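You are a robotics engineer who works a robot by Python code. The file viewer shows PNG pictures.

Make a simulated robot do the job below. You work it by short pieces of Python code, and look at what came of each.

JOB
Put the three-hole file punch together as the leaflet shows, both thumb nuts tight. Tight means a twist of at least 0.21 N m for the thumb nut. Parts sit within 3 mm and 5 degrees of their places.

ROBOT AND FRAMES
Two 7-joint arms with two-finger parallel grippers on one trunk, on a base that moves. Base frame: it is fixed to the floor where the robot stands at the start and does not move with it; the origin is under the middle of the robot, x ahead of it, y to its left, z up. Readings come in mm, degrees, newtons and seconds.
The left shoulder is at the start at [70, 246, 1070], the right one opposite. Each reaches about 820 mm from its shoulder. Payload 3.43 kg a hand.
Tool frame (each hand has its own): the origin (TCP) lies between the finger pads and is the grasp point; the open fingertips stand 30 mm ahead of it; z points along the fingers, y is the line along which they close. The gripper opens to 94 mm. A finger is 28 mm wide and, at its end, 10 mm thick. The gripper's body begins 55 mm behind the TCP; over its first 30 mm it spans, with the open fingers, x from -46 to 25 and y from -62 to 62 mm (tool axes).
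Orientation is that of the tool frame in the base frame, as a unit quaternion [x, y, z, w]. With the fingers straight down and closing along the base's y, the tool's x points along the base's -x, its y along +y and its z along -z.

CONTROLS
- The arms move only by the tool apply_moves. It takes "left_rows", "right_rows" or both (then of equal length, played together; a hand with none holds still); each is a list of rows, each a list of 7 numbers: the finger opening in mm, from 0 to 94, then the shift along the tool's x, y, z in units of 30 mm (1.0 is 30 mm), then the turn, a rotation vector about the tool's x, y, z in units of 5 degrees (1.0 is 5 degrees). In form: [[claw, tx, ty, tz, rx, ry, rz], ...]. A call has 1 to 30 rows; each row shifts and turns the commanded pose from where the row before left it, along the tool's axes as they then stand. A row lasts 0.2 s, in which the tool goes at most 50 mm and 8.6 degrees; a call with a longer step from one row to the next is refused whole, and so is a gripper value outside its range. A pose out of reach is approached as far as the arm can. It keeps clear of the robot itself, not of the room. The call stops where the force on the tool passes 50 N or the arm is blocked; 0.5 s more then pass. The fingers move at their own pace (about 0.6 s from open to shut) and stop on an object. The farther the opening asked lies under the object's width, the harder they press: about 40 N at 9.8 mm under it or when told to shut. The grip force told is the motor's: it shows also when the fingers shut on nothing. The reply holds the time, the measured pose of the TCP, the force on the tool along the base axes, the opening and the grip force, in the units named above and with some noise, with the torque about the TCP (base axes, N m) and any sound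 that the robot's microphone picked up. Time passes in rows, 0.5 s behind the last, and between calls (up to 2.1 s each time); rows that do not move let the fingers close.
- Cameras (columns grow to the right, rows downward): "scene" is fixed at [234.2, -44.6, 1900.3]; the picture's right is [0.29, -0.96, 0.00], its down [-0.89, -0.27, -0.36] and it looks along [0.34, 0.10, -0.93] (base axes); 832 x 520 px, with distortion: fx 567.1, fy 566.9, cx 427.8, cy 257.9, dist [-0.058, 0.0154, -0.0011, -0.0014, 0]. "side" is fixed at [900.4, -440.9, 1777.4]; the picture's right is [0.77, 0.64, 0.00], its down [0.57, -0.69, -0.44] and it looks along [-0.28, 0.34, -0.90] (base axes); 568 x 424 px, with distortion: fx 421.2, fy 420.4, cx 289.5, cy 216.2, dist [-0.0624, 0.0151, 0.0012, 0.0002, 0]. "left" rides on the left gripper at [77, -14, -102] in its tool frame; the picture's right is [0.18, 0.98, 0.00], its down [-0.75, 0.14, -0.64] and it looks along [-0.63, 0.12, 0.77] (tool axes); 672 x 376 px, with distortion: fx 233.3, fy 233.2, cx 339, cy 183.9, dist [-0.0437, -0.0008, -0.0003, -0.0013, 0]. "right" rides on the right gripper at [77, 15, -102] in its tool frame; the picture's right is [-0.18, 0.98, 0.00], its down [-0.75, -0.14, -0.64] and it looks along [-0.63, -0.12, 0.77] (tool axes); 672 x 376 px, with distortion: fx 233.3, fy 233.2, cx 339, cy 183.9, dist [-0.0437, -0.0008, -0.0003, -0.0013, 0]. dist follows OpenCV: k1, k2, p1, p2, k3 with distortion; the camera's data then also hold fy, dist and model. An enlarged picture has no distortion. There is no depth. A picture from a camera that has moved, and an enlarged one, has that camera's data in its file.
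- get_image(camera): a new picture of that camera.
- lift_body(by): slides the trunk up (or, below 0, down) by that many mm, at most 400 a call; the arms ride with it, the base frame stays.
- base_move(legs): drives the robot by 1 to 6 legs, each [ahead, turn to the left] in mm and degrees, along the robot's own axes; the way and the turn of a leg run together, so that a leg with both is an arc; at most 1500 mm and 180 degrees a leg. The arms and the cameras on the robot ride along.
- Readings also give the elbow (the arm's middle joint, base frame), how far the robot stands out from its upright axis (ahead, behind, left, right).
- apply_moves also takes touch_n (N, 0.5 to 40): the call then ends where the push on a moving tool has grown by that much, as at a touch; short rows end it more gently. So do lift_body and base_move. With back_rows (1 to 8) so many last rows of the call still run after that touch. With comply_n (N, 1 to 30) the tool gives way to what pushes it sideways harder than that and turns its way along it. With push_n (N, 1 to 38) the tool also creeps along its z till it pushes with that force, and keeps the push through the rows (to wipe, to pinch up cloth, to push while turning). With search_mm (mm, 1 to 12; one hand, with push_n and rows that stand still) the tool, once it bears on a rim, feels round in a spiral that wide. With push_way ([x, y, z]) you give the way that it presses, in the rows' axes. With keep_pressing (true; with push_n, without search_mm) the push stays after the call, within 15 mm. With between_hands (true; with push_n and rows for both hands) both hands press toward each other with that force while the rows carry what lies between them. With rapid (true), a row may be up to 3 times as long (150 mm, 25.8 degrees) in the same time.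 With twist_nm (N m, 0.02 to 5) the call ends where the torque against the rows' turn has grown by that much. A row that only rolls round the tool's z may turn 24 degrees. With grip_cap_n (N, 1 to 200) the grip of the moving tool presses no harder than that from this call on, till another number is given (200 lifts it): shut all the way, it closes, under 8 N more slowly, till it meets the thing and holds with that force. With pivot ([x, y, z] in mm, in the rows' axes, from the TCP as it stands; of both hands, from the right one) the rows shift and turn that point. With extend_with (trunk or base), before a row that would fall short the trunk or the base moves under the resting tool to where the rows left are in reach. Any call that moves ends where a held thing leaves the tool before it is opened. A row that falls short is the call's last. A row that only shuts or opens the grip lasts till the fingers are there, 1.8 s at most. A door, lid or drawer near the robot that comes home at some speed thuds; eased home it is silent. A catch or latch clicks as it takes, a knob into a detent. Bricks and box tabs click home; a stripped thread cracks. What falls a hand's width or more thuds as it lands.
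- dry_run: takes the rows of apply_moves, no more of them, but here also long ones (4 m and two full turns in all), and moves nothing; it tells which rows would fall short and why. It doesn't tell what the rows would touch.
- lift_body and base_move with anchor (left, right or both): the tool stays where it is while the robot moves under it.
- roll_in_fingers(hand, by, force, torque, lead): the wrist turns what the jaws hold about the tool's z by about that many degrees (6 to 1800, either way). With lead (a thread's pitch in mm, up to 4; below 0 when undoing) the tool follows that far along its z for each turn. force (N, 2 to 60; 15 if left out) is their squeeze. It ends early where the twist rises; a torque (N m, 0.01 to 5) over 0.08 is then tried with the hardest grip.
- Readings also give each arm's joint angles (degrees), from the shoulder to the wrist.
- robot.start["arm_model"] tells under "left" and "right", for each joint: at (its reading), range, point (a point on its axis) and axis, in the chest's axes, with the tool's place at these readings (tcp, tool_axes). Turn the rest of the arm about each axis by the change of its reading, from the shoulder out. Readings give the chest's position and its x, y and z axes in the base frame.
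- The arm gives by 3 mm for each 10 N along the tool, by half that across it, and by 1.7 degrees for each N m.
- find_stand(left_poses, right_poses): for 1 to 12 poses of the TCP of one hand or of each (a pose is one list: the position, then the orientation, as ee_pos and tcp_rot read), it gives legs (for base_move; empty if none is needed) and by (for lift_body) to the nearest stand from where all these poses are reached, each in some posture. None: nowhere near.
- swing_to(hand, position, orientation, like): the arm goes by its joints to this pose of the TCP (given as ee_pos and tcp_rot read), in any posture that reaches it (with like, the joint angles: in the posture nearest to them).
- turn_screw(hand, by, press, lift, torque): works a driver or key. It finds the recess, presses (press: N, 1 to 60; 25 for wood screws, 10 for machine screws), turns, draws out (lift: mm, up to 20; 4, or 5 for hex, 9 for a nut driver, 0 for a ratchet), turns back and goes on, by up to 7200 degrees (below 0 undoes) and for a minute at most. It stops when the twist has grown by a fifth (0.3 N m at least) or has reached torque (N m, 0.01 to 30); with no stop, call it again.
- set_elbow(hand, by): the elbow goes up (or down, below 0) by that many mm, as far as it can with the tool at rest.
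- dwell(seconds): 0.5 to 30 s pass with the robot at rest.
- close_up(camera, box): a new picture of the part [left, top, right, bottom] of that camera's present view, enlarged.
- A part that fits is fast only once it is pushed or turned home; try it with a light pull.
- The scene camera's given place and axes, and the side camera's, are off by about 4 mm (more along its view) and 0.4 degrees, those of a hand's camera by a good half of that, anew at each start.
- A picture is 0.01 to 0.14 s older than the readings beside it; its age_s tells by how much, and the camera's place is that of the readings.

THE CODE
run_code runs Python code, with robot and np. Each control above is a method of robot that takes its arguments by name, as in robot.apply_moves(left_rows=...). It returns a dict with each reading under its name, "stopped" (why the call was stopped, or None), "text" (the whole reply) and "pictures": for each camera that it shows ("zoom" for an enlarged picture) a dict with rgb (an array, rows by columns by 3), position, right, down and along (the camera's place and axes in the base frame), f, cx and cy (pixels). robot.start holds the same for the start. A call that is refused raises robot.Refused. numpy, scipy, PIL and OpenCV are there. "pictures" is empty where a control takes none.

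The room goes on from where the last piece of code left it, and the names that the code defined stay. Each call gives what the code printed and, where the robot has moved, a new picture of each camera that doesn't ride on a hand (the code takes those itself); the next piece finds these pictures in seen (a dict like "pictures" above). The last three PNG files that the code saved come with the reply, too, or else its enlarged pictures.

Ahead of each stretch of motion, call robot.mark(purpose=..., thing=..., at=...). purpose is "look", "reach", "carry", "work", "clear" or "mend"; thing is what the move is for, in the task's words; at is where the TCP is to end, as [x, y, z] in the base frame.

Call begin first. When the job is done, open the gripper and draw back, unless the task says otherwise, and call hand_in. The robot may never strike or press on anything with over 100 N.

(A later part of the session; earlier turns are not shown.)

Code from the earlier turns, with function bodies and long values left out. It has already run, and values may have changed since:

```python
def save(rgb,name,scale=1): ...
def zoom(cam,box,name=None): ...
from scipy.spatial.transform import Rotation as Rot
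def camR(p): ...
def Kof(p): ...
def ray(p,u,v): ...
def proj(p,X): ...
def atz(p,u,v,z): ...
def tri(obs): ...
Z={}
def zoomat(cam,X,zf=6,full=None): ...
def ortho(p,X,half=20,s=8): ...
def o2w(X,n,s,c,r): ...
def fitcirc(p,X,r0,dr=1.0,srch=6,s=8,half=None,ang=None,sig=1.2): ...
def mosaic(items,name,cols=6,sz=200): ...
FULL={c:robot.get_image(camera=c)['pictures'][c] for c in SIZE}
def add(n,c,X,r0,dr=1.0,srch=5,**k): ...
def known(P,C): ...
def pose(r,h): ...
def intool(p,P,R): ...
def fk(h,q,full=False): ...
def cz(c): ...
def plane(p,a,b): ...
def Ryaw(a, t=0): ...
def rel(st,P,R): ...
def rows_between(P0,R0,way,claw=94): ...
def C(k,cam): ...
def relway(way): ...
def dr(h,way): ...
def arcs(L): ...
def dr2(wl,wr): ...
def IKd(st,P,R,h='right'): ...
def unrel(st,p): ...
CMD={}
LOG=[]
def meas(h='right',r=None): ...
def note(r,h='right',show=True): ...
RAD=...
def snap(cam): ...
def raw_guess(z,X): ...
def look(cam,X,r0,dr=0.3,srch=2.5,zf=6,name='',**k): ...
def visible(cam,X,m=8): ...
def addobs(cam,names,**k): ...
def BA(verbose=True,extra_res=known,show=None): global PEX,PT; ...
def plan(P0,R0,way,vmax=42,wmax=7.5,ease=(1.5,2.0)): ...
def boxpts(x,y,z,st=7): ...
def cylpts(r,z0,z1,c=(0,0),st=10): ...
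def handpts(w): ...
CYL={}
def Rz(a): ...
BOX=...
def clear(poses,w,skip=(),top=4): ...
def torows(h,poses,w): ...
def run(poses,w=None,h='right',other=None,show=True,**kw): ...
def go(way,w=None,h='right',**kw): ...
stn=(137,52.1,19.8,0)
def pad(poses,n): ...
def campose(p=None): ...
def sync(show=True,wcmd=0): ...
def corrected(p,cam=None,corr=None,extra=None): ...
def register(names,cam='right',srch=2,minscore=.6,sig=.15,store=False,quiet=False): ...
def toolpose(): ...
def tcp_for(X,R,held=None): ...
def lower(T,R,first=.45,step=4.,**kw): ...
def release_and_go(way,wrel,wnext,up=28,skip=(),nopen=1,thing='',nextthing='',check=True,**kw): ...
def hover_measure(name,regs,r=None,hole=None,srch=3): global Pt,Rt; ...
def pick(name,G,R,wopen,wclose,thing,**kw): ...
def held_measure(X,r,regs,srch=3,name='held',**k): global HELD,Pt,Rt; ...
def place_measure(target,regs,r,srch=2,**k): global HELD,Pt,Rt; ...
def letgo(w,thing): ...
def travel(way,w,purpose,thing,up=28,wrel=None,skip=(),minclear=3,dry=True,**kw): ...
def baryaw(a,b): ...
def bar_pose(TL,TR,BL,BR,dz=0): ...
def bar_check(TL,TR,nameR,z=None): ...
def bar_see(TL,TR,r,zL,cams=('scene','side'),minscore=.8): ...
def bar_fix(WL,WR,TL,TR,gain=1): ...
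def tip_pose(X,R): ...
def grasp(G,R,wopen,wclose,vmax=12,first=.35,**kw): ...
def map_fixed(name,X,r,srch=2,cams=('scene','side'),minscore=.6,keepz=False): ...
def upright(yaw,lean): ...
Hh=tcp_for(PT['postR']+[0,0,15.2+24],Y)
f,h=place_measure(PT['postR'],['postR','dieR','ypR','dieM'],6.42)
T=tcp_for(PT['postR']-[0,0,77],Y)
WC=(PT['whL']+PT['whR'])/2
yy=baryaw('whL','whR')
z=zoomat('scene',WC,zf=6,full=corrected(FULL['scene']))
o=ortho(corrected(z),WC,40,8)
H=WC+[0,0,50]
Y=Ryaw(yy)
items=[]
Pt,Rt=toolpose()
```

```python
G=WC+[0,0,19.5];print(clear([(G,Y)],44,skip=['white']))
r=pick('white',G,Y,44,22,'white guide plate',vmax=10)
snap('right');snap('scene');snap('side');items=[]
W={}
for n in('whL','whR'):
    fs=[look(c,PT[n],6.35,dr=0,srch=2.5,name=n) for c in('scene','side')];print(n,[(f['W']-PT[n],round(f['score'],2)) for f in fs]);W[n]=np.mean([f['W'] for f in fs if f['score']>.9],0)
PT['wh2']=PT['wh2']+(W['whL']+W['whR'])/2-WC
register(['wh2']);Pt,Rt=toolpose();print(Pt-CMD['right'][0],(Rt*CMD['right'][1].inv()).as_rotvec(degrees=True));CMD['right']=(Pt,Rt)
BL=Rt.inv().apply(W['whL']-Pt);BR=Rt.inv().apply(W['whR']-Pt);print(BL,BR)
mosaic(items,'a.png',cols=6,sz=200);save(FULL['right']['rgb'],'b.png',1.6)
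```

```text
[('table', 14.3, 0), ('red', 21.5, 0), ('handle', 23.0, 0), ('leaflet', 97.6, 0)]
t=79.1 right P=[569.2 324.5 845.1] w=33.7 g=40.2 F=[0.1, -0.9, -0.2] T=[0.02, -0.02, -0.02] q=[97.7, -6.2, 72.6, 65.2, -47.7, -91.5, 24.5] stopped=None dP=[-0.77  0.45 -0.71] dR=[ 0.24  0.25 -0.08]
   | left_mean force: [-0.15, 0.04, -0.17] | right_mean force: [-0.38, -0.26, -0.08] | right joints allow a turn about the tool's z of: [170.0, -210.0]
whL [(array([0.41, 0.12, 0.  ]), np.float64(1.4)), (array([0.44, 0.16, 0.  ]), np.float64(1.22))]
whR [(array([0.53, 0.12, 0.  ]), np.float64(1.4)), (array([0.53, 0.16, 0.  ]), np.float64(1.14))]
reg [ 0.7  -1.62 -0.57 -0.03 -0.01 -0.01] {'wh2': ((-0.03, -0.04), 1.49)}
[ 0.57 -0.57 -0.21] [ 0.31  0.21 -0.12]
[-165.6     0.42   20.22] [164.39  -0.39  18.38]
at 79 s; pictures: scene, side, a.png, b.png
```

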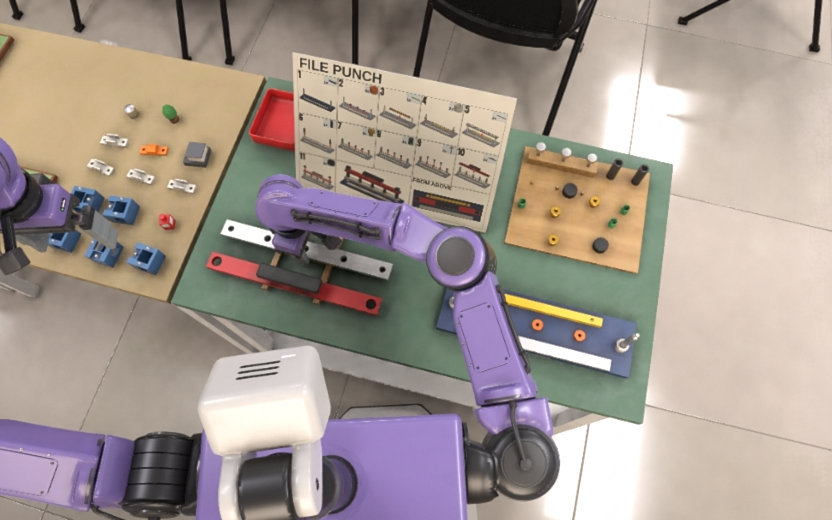

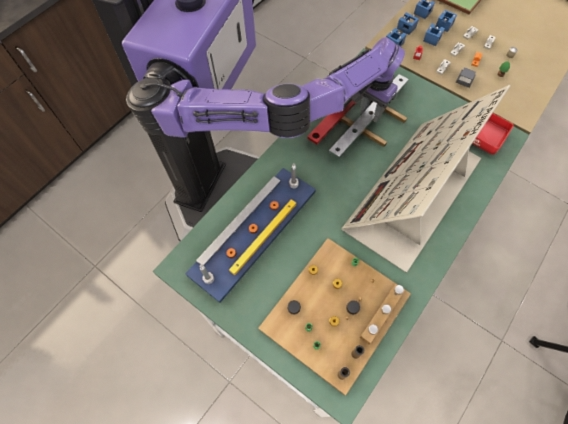

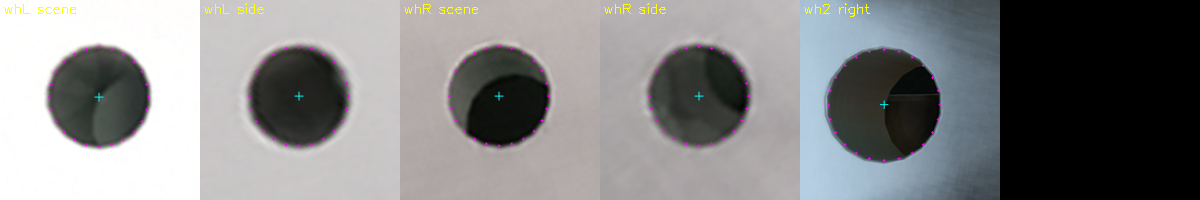

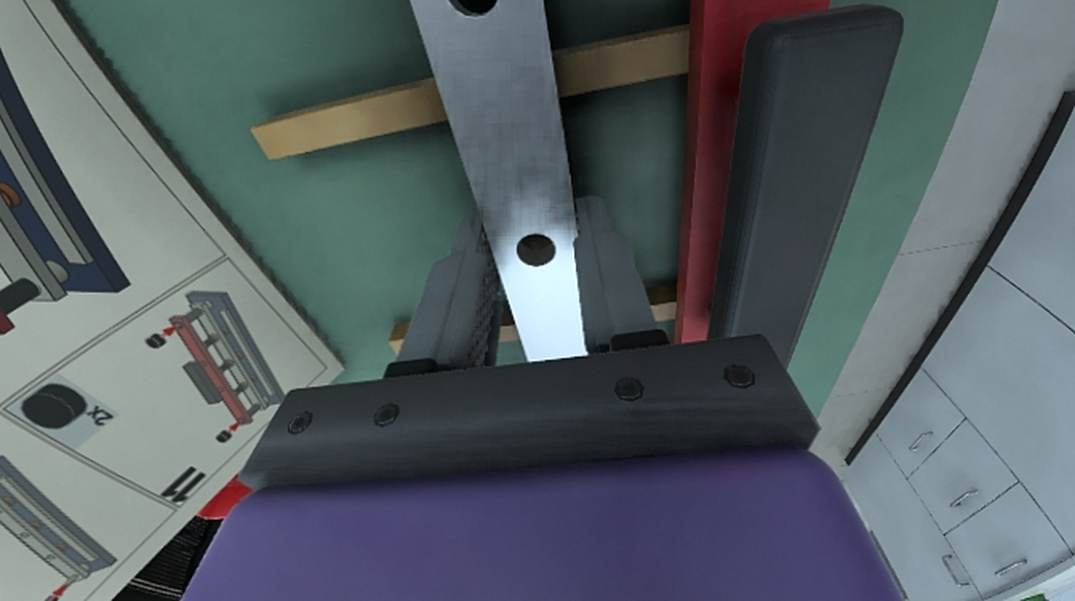

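```python
del BOX['white']
Hh,Rh=bar_pose(PT['postL'],PT['postR'],BL,BR,12+9);print(Hh)
way=[(np.array([566,250,985]),Rh,45),(np.array([Hh[0]+1,Hh[1]+25,983]),Rh,30),(Hh+[0,0,13],Rh,6),(Hh,Rh)]
ps=plan(Pt,Rt,[(Pt+[0,0,60],Rt,36)]+way,ease=(1.5,3.5))
print([(round(P[1]-183),round(P[2]-31.5)) for P,R in ps])
r=travel(way,22,'carry','white guide plate',up=60,ease=(1.5,3.5))
Pt,Rt=meas();items=[];WL,WR=bar_see(PT['postL'],PT['postR'],6.35,0)
mosaic(items,'a.png',cols=4,sz=200)
```

```text
[ 553.53 -166.65  956.17]
[(140, 828), (137, 865), (117, 900), (89, 929), (53, 949), (13, 953), (-28, 953), (-69, 953), (-109, 953), (-150, 952), (-191, 952), (-232, 952), (-273, 952), (-312, 951), (-340, 943), (-350, 931), (-350, 925)]
17 rows [('table', 27.5, 0), ('handle', 28.6, 0), ('red', 30.7, 0), ('postL', 37.9, 10)]
t=83.0 right P=[ 550.9 -167.4  957.3] w=33.7 g=39.7 F=[-0.2, -0.6, -3.6] T=[-0.03, 0.02, 0.02] q=[131.0, 100.7, 67.3, 139.1, -30.2, -135.8, 20.5] stopped=None dP=[-2.63 -0.75  1.13] dR=[-0.23 -0.25 -0.19]
   | right joints allow a turn about the tool's z of: [160.0, -210.0]
  L scene [ 0.62 -1.73] 1.24
  L side [ 0.05 -1.23] 1.15
  tri [ 0.38 -1.72 22.24] [0.06 0.06] pred z 21.40576145623413
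  R side [-1.27 -1.66] 0.97
at 83 s; pictures: scene, side, a.png
```

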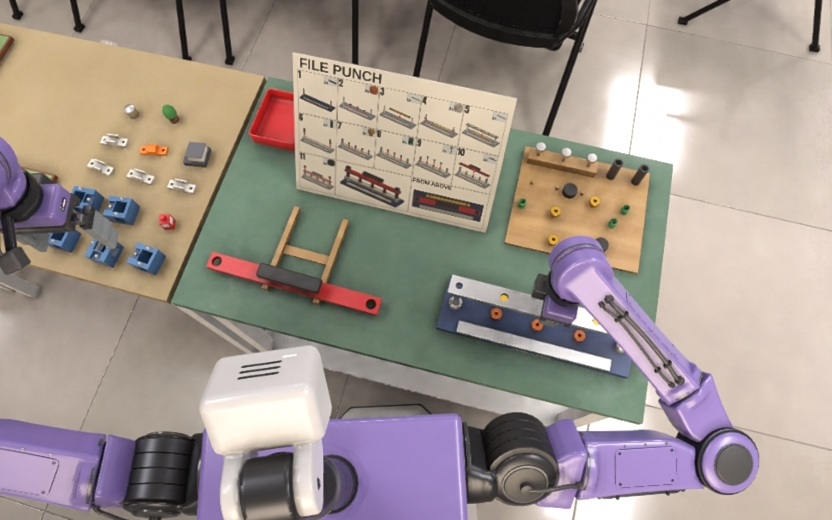

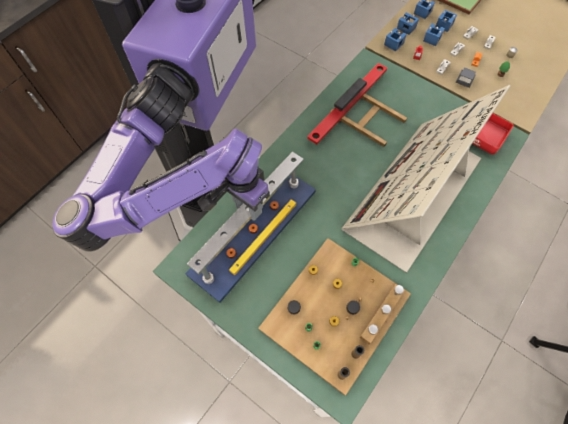

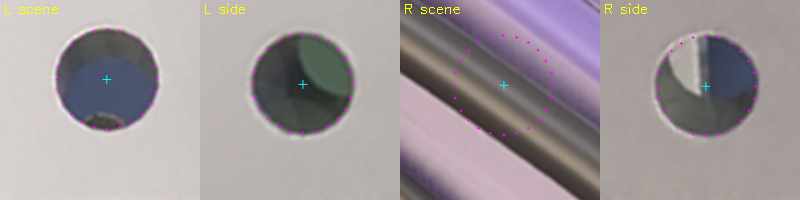

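```python
WL=PT['postL']+[.38,-1.72,22.2];WR=PT['postR']+[-1.2,-1.7,22]
P1,R1=bar_fix(WL,WR,PT['postL'],PT['postR'],1.0);P1=P1+[0,0,-17]
robot.mark(purpose='carry',thing='white guide plate',at=list(map(float,P1)))
r=lower(P1,R1,first=.35,step=4,touch_n=6)
Pt,Rt=CMD['right'];items=[];WL,WR=bar_see(PT['postL'],PT['postR'],6.35,0,minscore=.6)
mosaic(items,'a.png',cols=4,sz=260)
```

```text
shift [ 0.41  1.71 -0.  ] yaw 0.274
t=84.7 right P=[ 552.8 -164.   939.9] w=33.7 g=40.2 F=[-0.7, 0.1, -4.3] T=[0.0, 0.0, -0.02] q=[130.6, 101.3, 64.1, 139.9, -35.7, -131.9, 17.2] stopped=None dP=[-1.14  0.94  0.73] dR=[-0.07 -0.25 -0.14]
   | right joints allow a turn about the tool's z of: [160.0, -210.0]
  L scene [-0.38  1.18] 1.37
  L side [-1.19  1.56] 1.12
  tri [-0.75  1.08  5.01] [0.06 0.06] pred z 3.9805517084269013
  R side [-0.24  1.49] 1.18
at 85 s; pictures: scene, side, a.png
```

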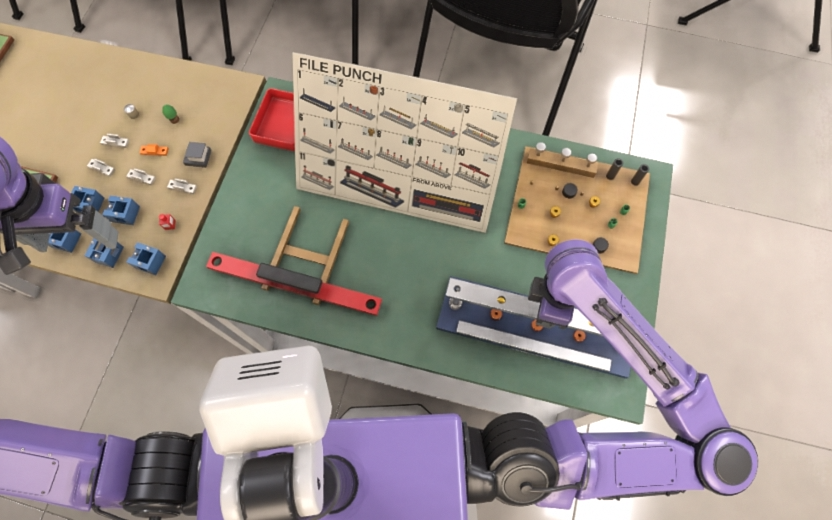

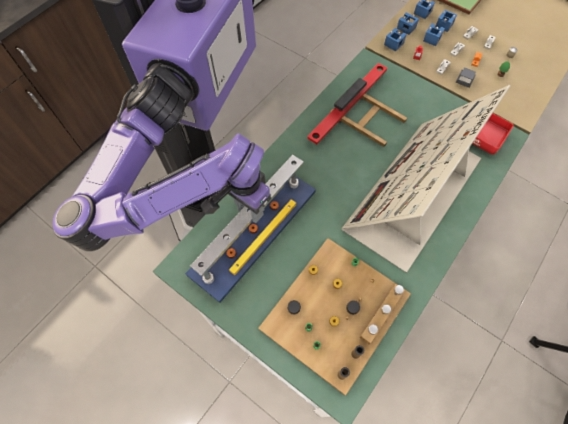

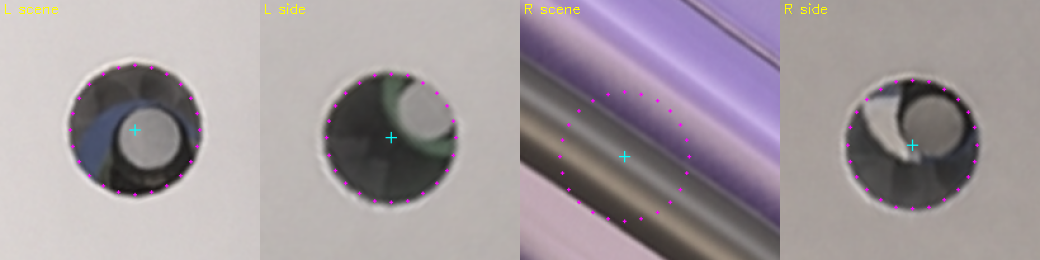

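```python
WL=PT['postL']+[-.75,1.1,5];WR=PT['postR']+[.1,1.3,5]
P1,R1=bar_fix(WL,WR,PT['postL'],PT['postR'],1.0)
P0=CMD['right'][0];T=P1+[0,0,-76.5]
ps=plan(*CMD['right'],[(P1+[0,0,-2.5],R1,1),(P1+[0,0,-10],R1)],vmax=2.5,ease=(0,0))+plan(P1+[0,0,-10],R1,[(T,R1)],vmax=5,ease=(0,1.5))
print(len(ps),robot.dry_run(right_rows=torows('right',ps,22))['text'])
robot.mark(purpose='carry',thing='white guide plate',at=list(map(float,T)))
r=run(ps,touch_n=10)
snap('scene');snap('side');save(zoomat('side',PT['recM']+[0,0,30],zf=2.8)['rgb'],'b.png',1.6)
```

```text
shift [ 0.32 -1.2  -0.  ] yaw -0.149
20 every row is in reach
t=89.1 right P=[ 552.5 -165.6  865.5] w=33.7 g=40.1 F=[0.6, -0.5, 2.6] T=[0.06, 0.05, -0.1] q=[125.9, 105.0, 52.2, 140.9, -58.8, -116.2, 5.3] stopped=None dP=[-1.77  0.54  2.83] dR=[ 0.17 -0.17  0.01]
   | right joints allow a turn about the tool's z of: [170.0, -200.0]
at 89 s; pictures: scene, side, b.png
```

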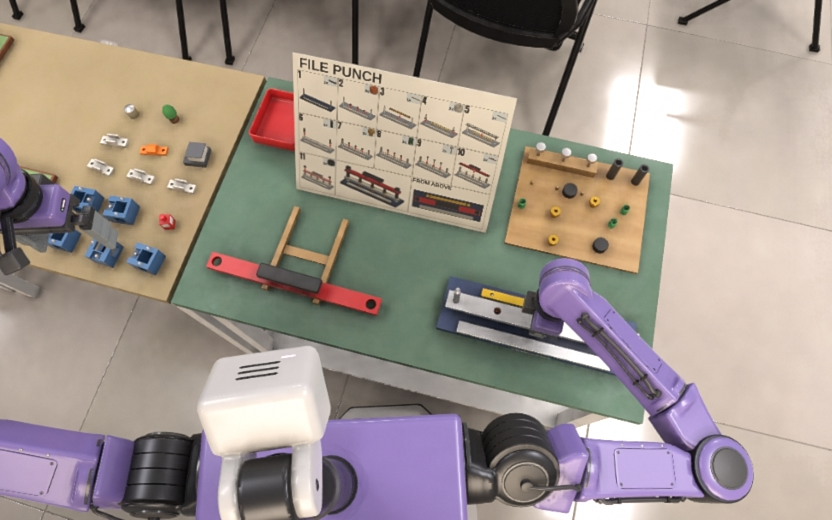

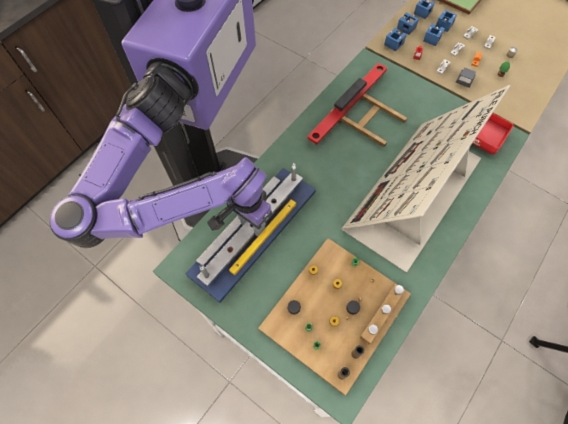

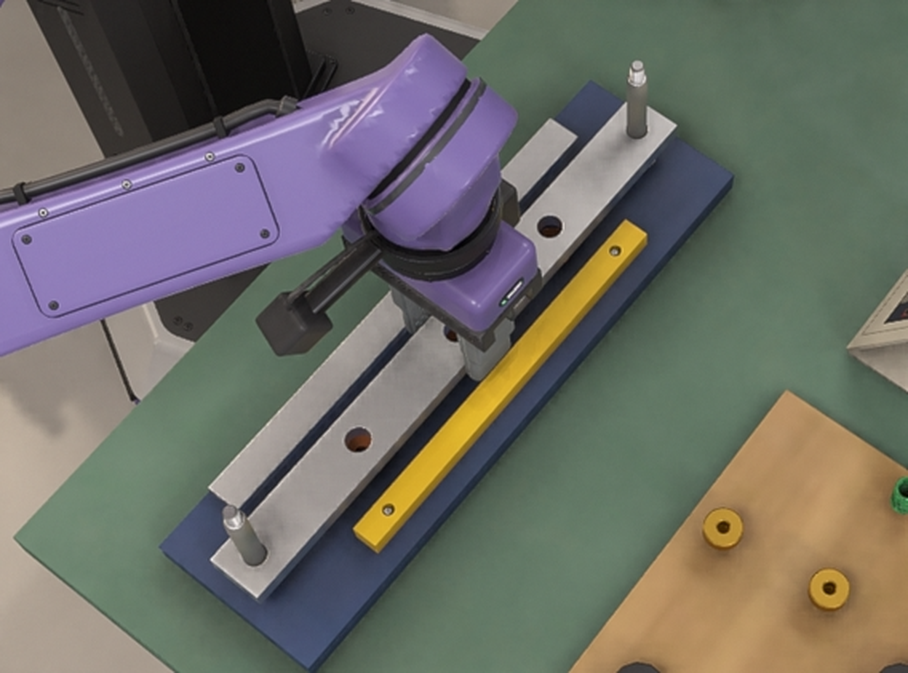

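```python
CMD['right']=meas();letgo(40,'white guide plate');CMD['right']=(meas()[0]*.5+CMD['right'][0]*.5+[.8,-.6,-1.5],CMD['right'][1])
BC=(PT['postL']+PT['postR'])/2*[1,1,0];BOX['plate']=(BC+[0,0,840.3],[17,183,6],Rz(1.8))
Y=Ryaw(-6,16);G2=tip_pose(PT['sl1']+[0,0,-13],Y);H=G2+[-4,0,30]
print(IKd(stn,G2,Y),IKd(stn,H,Y),clear([(G2,Y)],32,skip=['sl1']))
r=travel([(np.array([640,-178,925]),Ryaw(68,3),60),(H+[-40,5,22],Ryaw(-2,15.5),30),(H+[0,0,9],Y,5),(H,Y)],32,'reach','black sleeve',up=30,wrel=40,skip=['base','yellow','plate'],ease=(1.5,3),wmax=8.3)
items=[];f=hover_measure('sl1',['sl1','bush3','nut1','pin3','sl2','pin2'])
mosaic(items,'a.png',cols=7,sz=180);save(FULL['right']['rgb'],'b.png',1.6)
```

```text
t=90.5 right P=[ 552.7 -165.6  865.5] w=40.0 g=0.1 F=[-0.2, 0.2, 0.6] T=[0.04, 0.02, 0.03] q=[125.9, 105.0, 52.3, 140.9, -58.8, -116.2, 5.3] stopped=None dP=[0.2 0.  0. ] dR=[0. 0. 0.]
   | left_mean force: [-0.17, -0.13, -0.16] | right_mean force: [-0.18, 0.79, -1.13] | right joints allow a turn about the tool's z of: [170.0, -200.0]
588.2124088965602 584.8659900443408 [('pin3', 14.4, 0), ('sl2', 15.6, 0), ('block', 22.5, 0), ('board', 43.6, 0)]
16 rows [('sl1', 19.7, 15), ('pin3', 22.7, 15), ('dieM', 22.8, 0), ('strip', 23.0, 0)]
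t=92.4 right P=[ 669.9 -184.6  925.3] w=31.6 g=0.0 F=[-0.7, -0.5, -1.4] T=[0.0, -0.04, 0.03] q=[129.1, 89.7, 57.4, 116.6, -50.6, -111.5, 24.6] stopped=stopped in row 8 (right hand): the held thing left the tool; the commanded pose is now the measured one dP=[-246.57   60.36   12.01] dR=[-6.35 10.72 64.1 ]
   | right joints allow a turn about the tool's z of: [140.0, -190.0] | stopped in row 8 (right hand): the held thing left the tool; the commanded pose is now the measured one
  weak sl1 0.19
  weak bush3 0.23
  weak nut1 0.2
  weak pin3 0.29
  weak sl2 0.24
  weak pin2 0.09
reg [0. 0. 0. 0. 0. 0.] {}
sl1 d [ 1.59 -2.75  0.  ] 0.21 tool [ 671.38 -184.74  926.56] cmd [ 669.9 -184.6  925.3]
at 92 s; pictures: scene, side, a.png, b.png
```

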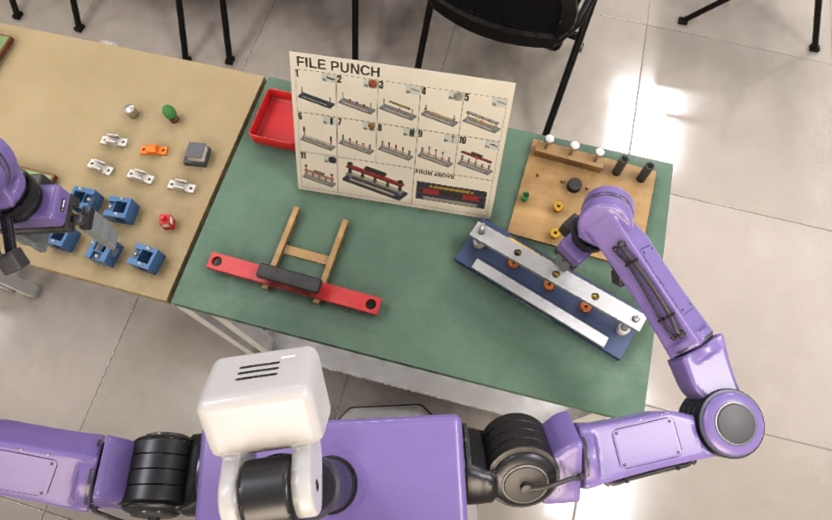

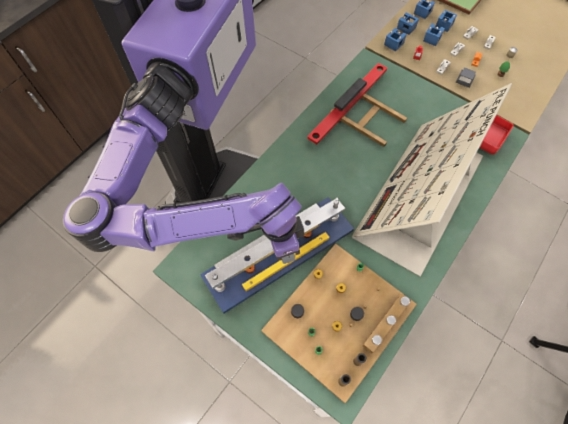

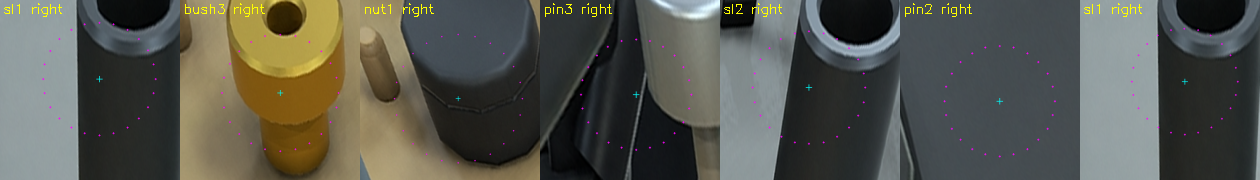

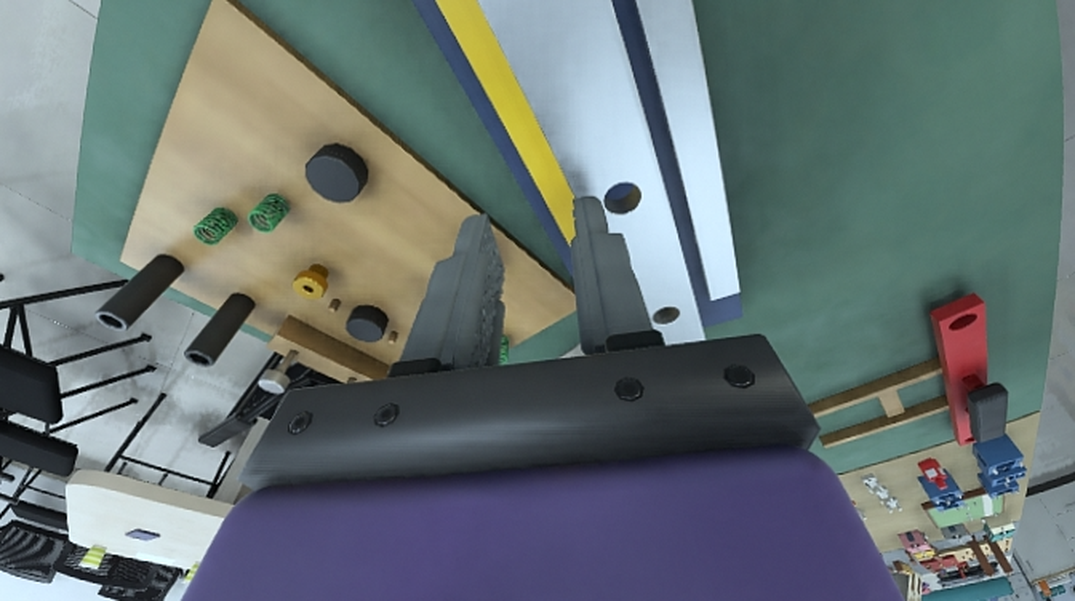

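```python
for e in LOG[-2:]: print(e['text'])
snap('scene');snap('side');snap('right')
Z['m1']=zoom('scene',[440,200,660,370],'a.png');Z['m2']=zoom('side',[190,180,370,325],'b.png');Z['m3']=zoom('scene',[470,110,680,280],'c.png')
save(Z['m1']['rgb'],'a.png',1.5);save(Z['m2']['rgb'],'b.png',2.2)
```

```text
time: 90.5
left_ee_pos: [383.4, 544.4, 1167.1]
left_tcp_rot: [-0.172, 0.985, -0.001, 0.001]
left_force: [0.1, 0.9, 0.2]
left_mean force: [-0.17, -0.13, -0.16]
left_ft_torque: [0.0, 0.0, 0.0]
left_width: 94.2
left_grip_force: 0.0
left_joint angles: [169.7, 63.4, 41.4, 98.6, 2.0, -146.7, 86.6]
left_elbow: [76.9, 560.7, 1214.2]
right_ee_pos: [552.7, -165.6, 865.5]
right_tcp_rot: [0.718, -0.696, -0.002, -0.004]
right_force: [-0.2, 0.2, 0.6]
right_mean force: [-0.18, 0.79, -1.13]
right_ft_torque: [0.04, 0.02, 0.03]
right_width: 40.0
right_grip_force: 0.1
right_joint angles: [125.9, 105.0, 52.3, 140.9, -58.8, -116.2, 5.3]
right_elbow: [351.5, -435.1, 1027.3]
right joints allow a turn about the tool's z of: [170.0, -200.0]
trunk travel left (down, up): [-655.0, 185.0]
robot x, y, heading: [133.5, 54.0, 19.8]
stands out: [447.0, 272.0, 571.0, 605.0]
chest position: [135.9, 52.6, 1075.1]
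chest axes: [[0.9408, 0.339, -0.0001], [-0.339, 0.9408, 0.0], [0.0001, 0.0, 1.0]]
time: 92.4
left_ee_pos: [382.0, 543.5, 1167.1]
left_tcp_rot: [-0.172, 0.985, -0.001, 0.001]
left_force: [0.0, -0.6, 0.1]
left_ft_torque: [0.01, -0.02, 0.02]
left_width: 94.2
left_grip_force: 0.1
left_joint angles: [169.7, 63.4, 41.4, 98.6, 2.0, -146.7, 86.5]
left_elbow: [77.9, 559.6, 1216.1]
right_ee_pos: [669.9, -184.6, 925.3]
right_tcp_rot: [-0.488, 0.872, 0.011, 0.036]
right_force: [-0.7, -0.5, -1.4]
right_ft_torque: [0.0, -0.04, 0.03]
right_width: 31.6
right_grip_force: 0.0
right_joint angles: [129.1, 89.7, 57.4, 116.6, -50.6, -111.5, 24.6]
right_elbow: [411.9, -418.0, 1077.2]
right joints allow a turn about the tool's z of: [140.0, -190.0]
trunk travel left (down, up): [-655.0, 185.0]
robot x, y, heading: [133.6, 54.1, 19.8]
stands out: [468.0, 272.0, 572.0, 600.0]
chest position: [135.1, 52.4, 1075.1]
chest axes: [[0.9409, 0.3388, 0.0009], [-0.3388, 0.9409, -0.0001], [-0.0009, -0.0002, 1.0]]
stopped in row 8 (right hand): the held thing left the tool; the commanded pose is now the measured one
at 92 s; pictures: c.png, a.png, b.png
```

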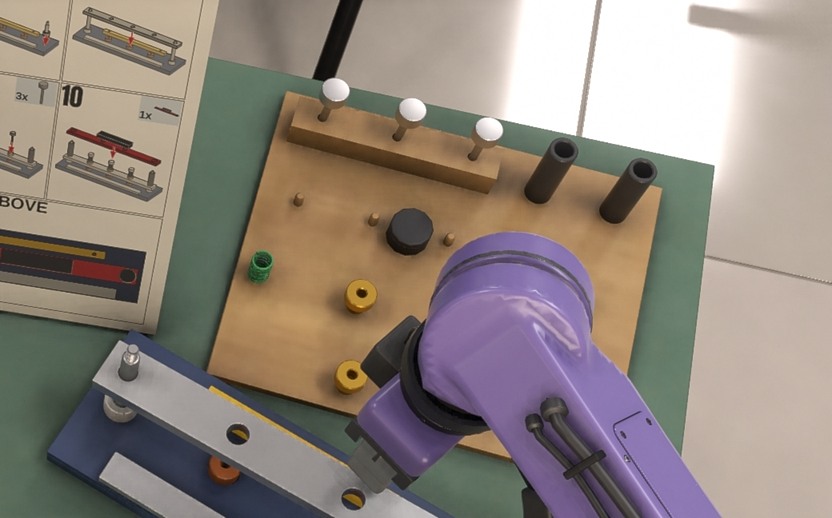

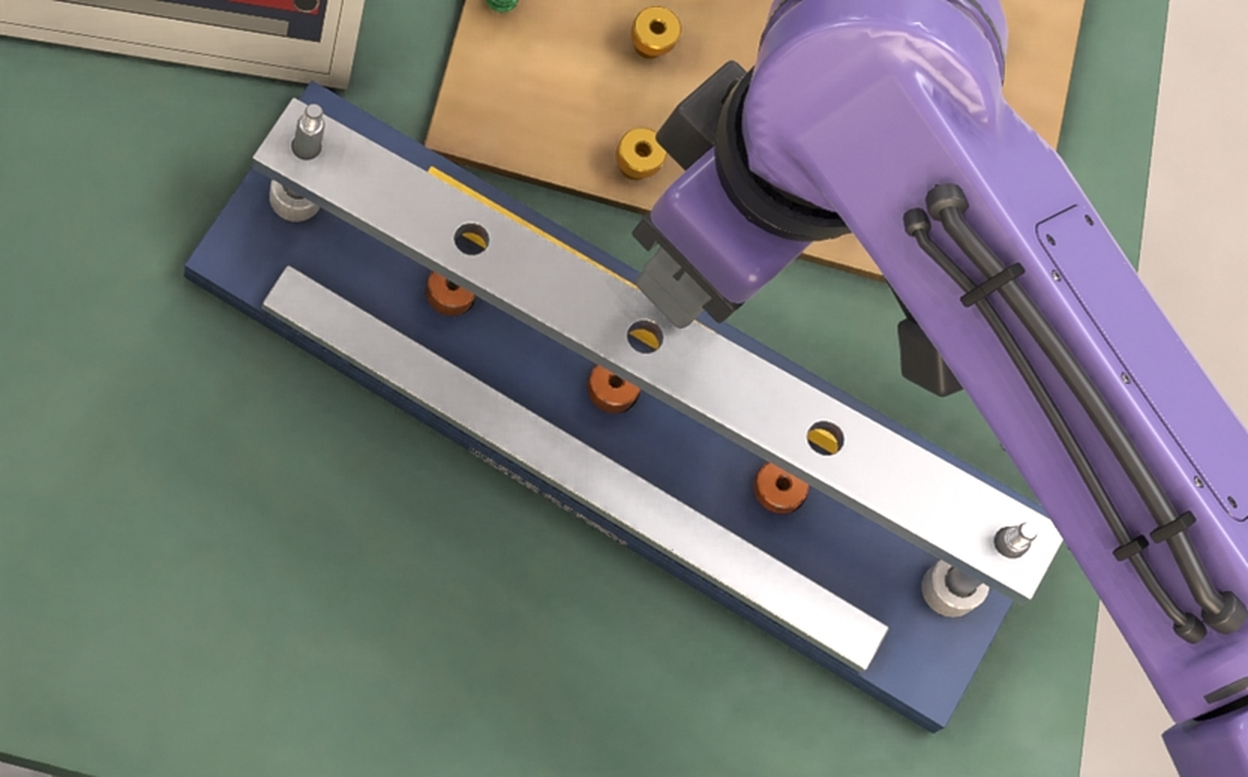

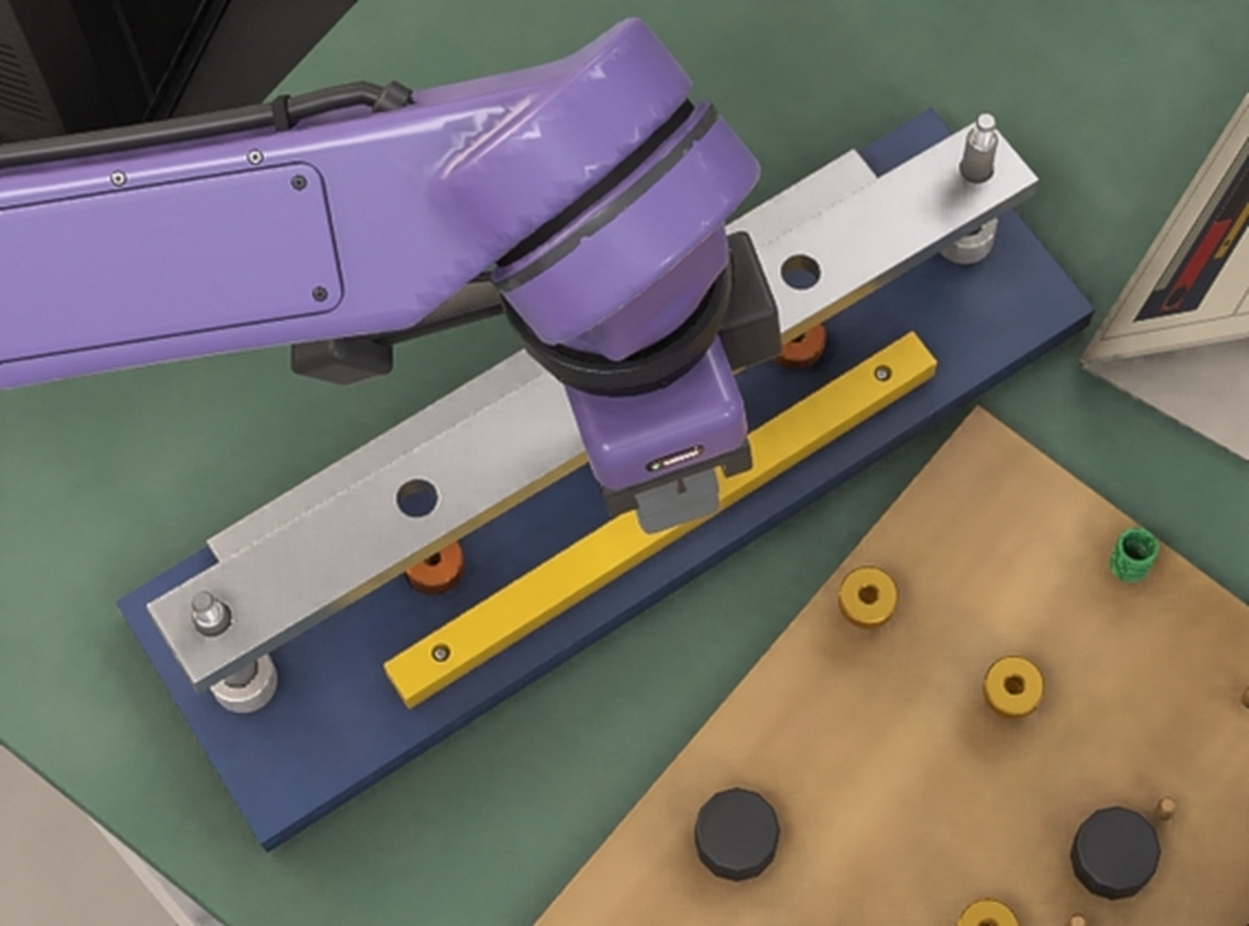

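```python
m1,m2,m3=C('m1','scene'),C('m2','side'),C('m3','scene')
PT_OLD={k:v.copy() for k,v in PT.items()};CYL_OLD=dict(CYL);BOX_OLD=dict(BOX)
items=[]
def tri2(a,b): return tri([(m1,a[0]/1.5,a[1]/1.5),(m2,b[0]/2.2,b[1]/2.2)])
for n,a,b,r_ in [('postL',(314,111),(986,122),3),('postR',(1028,530),(203,600),3),('gL',(472,238),(800,272),7.4),('gR',(825,438),(417,497),7.4)]:
    X,e=tri2(a,b);print(n,X,e);map_fixed(n,X,r_)
def rigid2(A,B):
    A=np.array(A)[:,:2];B=np.array(B)[:,:2];ca,cb=A.mean(0),B.mean(0);Hm=(A-ca).T@(B-cb);th=np.degrees(np.arctan2(Hm[0,1]-Hm[1,0],Hm[0,0]+Hm[1,1]))
    Q=Rz(th);t=np.r_[cb,0]-Q.apply(np.r_[ca,0]);return (lambda X:Q.apply(X)+t),th
TB,thb=rigid2([PT_OLD['postL'],PT_OLD['postR']],[PT['postL'],PT['postR']]);print('base turned',thb,'centre',TB(BC),TB(BC)-BC)
d=PT['gL']-PT['gR'];print('plate slope',np.degrees(np.arcsin(d[2]/np.linalg.norm(d))),np.linalg.norm(d),(PT['gL']+PT['gR'])/2)
g={}
for n,a in [('pin1',(336,90)),('pin2',(412,110)),('pin3',(489,129)),('sl1',(564,149)),('sl2',(642,168)),('bush1',(351,374)),('bush2',(362,293)),('nut1',(411,228))]:
    X=atz(m3,*a,PT_OLD[n][2]);map_fixed(n,X,RAD[n],keepz=True)
    print('    moved',PT[n]-PT_OLD[n])
ns=['sl1','sl2','bush1','bush2','nut1'];TT,tht=rigid2([PT_OLD[n] for n in ns],[PT[n] for n in ns]);print('board turned',tht,[ (n,(PT[n]-TT(PT_OLD[n]))[:2]) for n in ns+['pin1','pin2','pin3']])
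zl=zoom('scene',[285,45,525,240]);zl['cam']='scene';save(zl['rgb'],'b.png');zt=zoom('side',[325,150,445,290]);zt['cam']='side';save(zt['rgb'],'c.png',2)
mosaic(items,'a.png',cols=8,sz=160)
```

```text
postL [687.06 -11.43 915.13] [0.11 0.11]
postL [686.99 -11.29 916.07] d [-0.07  0.14  0.94] [0.02 0.02] [('scene', np.float64(1.07)), ('side', np.float64(1.21))]
postR [ 593.46 -327.32  915.73] [0.12 0.12]
postR [ 593.24 -327.67  915.73] d [-0.22 -0.34  0.  ] None [('scene', np.float64(0.97))]
gL [663.96 -90.09 883.16] [0.09 0.09]
gL [663.82 -89.82 882.63] d [-0.14  0.26 -0.53] [0.01 0.01] [('scene', np.float64(1.32)), ('side', np.float64(1.26))]
gR [ 616.69 -248.58  891.8 ] [0.07 0.07]
gR [ 616.76 -248.73  891.59] d [ 0.07 -0.15 -0.21] [0.02 0.02] [('scene', np.float64(1.44)), ('side', np.float64(1.22))]
base turned -18.28961304085437 centre [ 640.12 -169.48    0.  ] [86.62 -3.55  0.  ]
plate slope -3.095674416434004 165.97345905971812 [ 640.29 -169.28  887.11]
pin1 [945.49 -94.66 864.83] d [0.42 0.33 0.  ] None [('scene', np.float64(1.07)), ('side', np.float64(0.9))]
    moved [ 24.95 -13.63   0.  ]
pin2 [ 945.12 -149.7   864.82] d [ 0.66 -0.17  0.  ] None [('scene', np.float64(1.04)), ('side', np.float64(0.95))]
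    moved [ 21.88 -13.78  -0.  ]
pin3 [ 945.13 -204.02  864.82] d [0.27 0.02 0.  ] None [('scene', np.float64(1.09)), ('side', np.float64(1.01))]
    moved [ 19.16 -13.14  -0.  ]
sl1 [ 941.53 -256.09  867.46] d [-0.73  0.2   0.  ] None [('scene', np.float64(0.69)), ('side', np.float64(0.81))]
    moved [ 12.83 -10.27  -0.  ]
sl2 [ 941.14 -310.83  867.45] d [-1.72 -0.55  0.  ] None [('scene', np.float64(0.72)), ('side', np.float64(0.92))]
    moved [  9.75 -10.15  -0.  ]
bush1 [ 751.89 -156.22  828.26] d [-0.33 -0.48  0.  ] None [('scene', np.float64(0.63)), ('side', np.float64(0.75))]
    moved [15.38 -0.34 -0.  ]
bush2 [ 814.15 -149.37  828.25] d [-0.41  0.5   0.  ] None [('scene', np.float64(0.75)), ('side', np.float64(0.73))]
    moved [12.99 -2.75  0.  ]
nut1 [ 878.16 -172.72  824.63] d [ 1.5  -0.16  0.  ] None [('scene', np.float64(0.74)), ('side', np.float64(0.7))]
    moved [15.5  -6.45  0.  ]
board turned -2.455671298752852 [('sl1', array([ 1.44, -1.03])), ('sl2', array([ 0.71, -0.85])), ('bush1', array([-0.04,  0.74])), ('bush2', array([-2.76,  1.11])), ('nut1', array([0.65, 0.03])), ('pin1', array([ 6.5, -4.6])), ('pin2', array([ 5.78, -4.68])), ('pin3', array([ 5.42, -3.98]))]
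at 92 s; pictures: b.png, c.png, a.png
```

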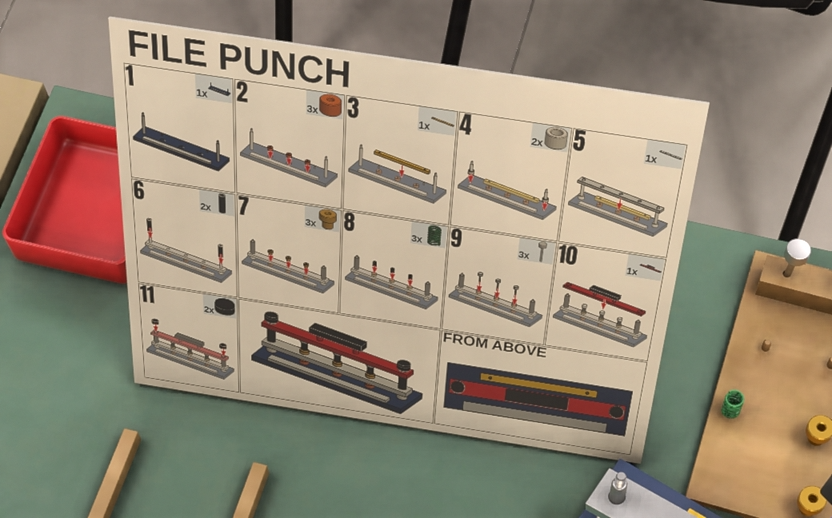

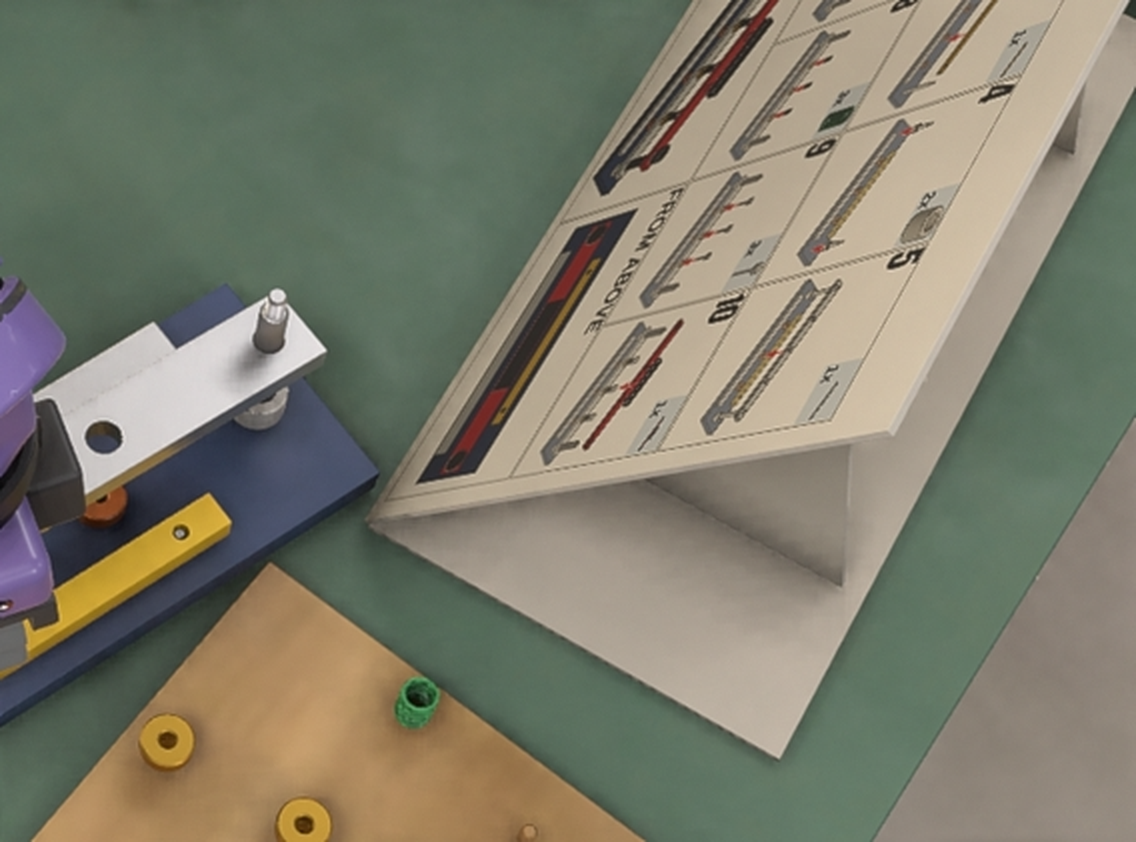

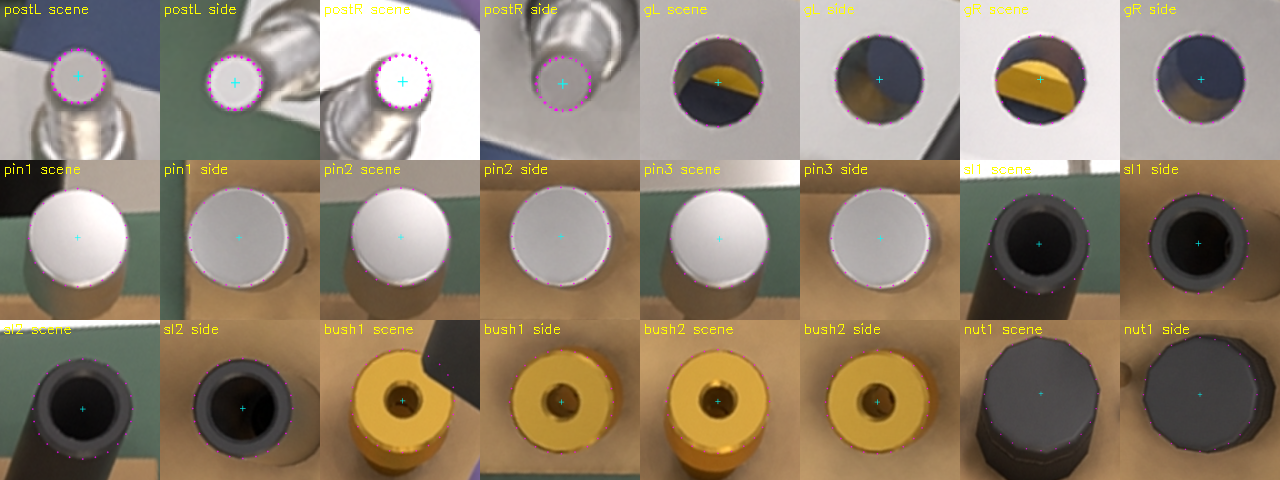

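```python
def leafbox():
    TR=tri([(corrected(zl),709,103),(corrected(zt),893/2,433/2)]);BR_=tri([(corrected(zl),641,461),(corrected(zt),367/2,522/2)]);print('leaflet TR',TR,'BR',BR_)
    BL_=atz(corrected(zl),135,382,805.5);a=np.degrees(np.arctan2(*(BL_-BR_[0])[1::-1]))-90;print('BL',BL_,'yaw',a,'mid moved',(BL_+BR_[0])/2-(np.array([702,400,805])+[721,-19,805])/2)
    return ((TR[0]+BR_[0])/2+Rz(a).apply([0,210,0]),[3,211,151],Rz(a)*Rot.from_euler('y',30.3,degrees=True))
BOX['leaflet']=leafbox()
def setbase():
    "move the clearance model of the punch to the measured posts"
    global TB,thb,BC,BY
    TB,thb=rigid2([PT_OLD['postL'],PT_OLD['postR']],[PT['postL'],PT['postR']]);BY=91.8+thb;BC=(PT['postL']+PT['postR'])/2*[1,1,0]
    for n in('base','strip','yellow','plate'): c,hs,Q=BOX_OLD[n];BOX[n]=(TB(np.array(c,float)),hs,Rz(thb)*Q)
    for n in('postL','postR','pinL','pinR','dieL','dieM','dieR','spL','spR'): CYL[n]=(TB(CYL_OLD[n][0]),CYL_OLD[n][1])
    for n in('recL','recM','recR','pinL','pinR','dieL','dieM','dieR','ypL','ypR'): PT[n]=TB(PT_OLD[n])
setbase()
for n in('pin1','pin2','pin3','sl1','sl2','bush1','bush2','nut1'): CYL[n]=(PT[n].copy(),CYL_OLD[n][1])
for n in('bush3','nut2','spr1','spr2','spr3','peg1','peg2','peg3'): CYL[n]=(TT(CYL_OLD[n][0]),CYL_OLD[n][1])
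GC=(PT['gL']+PT['gR'])/2;Y=Ryaw(BY,-3.1);print(Y.apply([1,0,0]),(PT['gR']-PT['gL'])/166)
BOX['plate']=(GC-[0,0,6],[17,183,6],Rz(BY-90)*Rot.from_euler('x',-3.1,degrees=True))
CMD['right']=(Pt,Rt);H=GC-Y.apply([0,0,30+12])
ps=plan(*CMD['right'],[(Pt+[0,0,14],Rt,8),(H+[0,0,6],Y,4),(H,Y)],vmax=15);print(len(ps),clear(ps,46),clear(ps[:1],32))
robot.mark(purpose='mend',thing='white guide plate, wedged on the posts',at=list(map(float,H)))
r=run(ps,[32]+[46]*(len(ps)-1))
for c in('scene','side','right'): snap(c)
items=[];map_fixed('gL',PT['gL'],7.4);map_fixed('gR',PT['gR'],7.4);PT['gM']=(PT['gL']+PT['gR'])/2;RAD['gM']=7.49
register(['gM']);Pt,Rt=toolpose();print(Pt-CMD['right'][0],(Rt*CMD['right'][1].inv()).as_rotvec(degrees=True));CMD['right']=(Pt,Rt)
mosaic(items,'a.png',cols=6,sz=200);save(FULL['right']['rgb'],'b.png',1.6)
```

```text
leaflet TR (array([ 903.23,   -1.51, 1064.85]), array([0.46, 0.46])) BR (array([754.48, -19.82, 806.82]), array([0.32, 0.32]))
BL [703.96 397.07 805.5 ] yaw 6.910478973517755 mid moved [17.72 -1.88  1.16]
[-0.28 -0.96  0.05] [-0.28 -0.96  0.05]
6 [('plate', 11.5, 0), ('yellow', 66.8, 5), ('dieM', 72.9, 0), ('strip', 74.3, 5)] [('plate', 11.5, 0), ('yellow', 68.6, 0), ('dieM', 73.0, 0), ('base', 81.6, 0)]
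t=94.3 right P=[ 640.5 -166.4  928. ] w=45.9 g=0.3 F=[-0.6, 0.5, -0.2] T=[-0.01, -0.01, 0.0] q=[129.4, 86.1, 56.9, 121.3, -44.8, -119.9, 21.3] stopped=None dP=[-0.43  0.7  -1.05] dR=[-0.14  0.24  0.45]
   | right joints allow a turn about the tool's z of: [150.0, -190.0]
gL [663.82 -89.81 882.65] d [-0.    0.01  0.02] [0.01 0.01] [('scene', np.float64(1.3)), ('side', np.float64(1.26))]
gR [ 616.79 -248.72  891.54] d [ 0.03  0.02 -0.05] [0.03 0.03] [('scene', np.float64(1.43)), ('side', np.float64(1.14))]
reg [-0.47 -0.66 -0.36 -0.02  0.01  0.  ] {'gM': ((0.01, -0.04), 1.35)}
[-0.92 -0.33 -1.99] [-0.14  0.2   0.52]
at 94 s; pictures: scene, side, a.png, b.png
```

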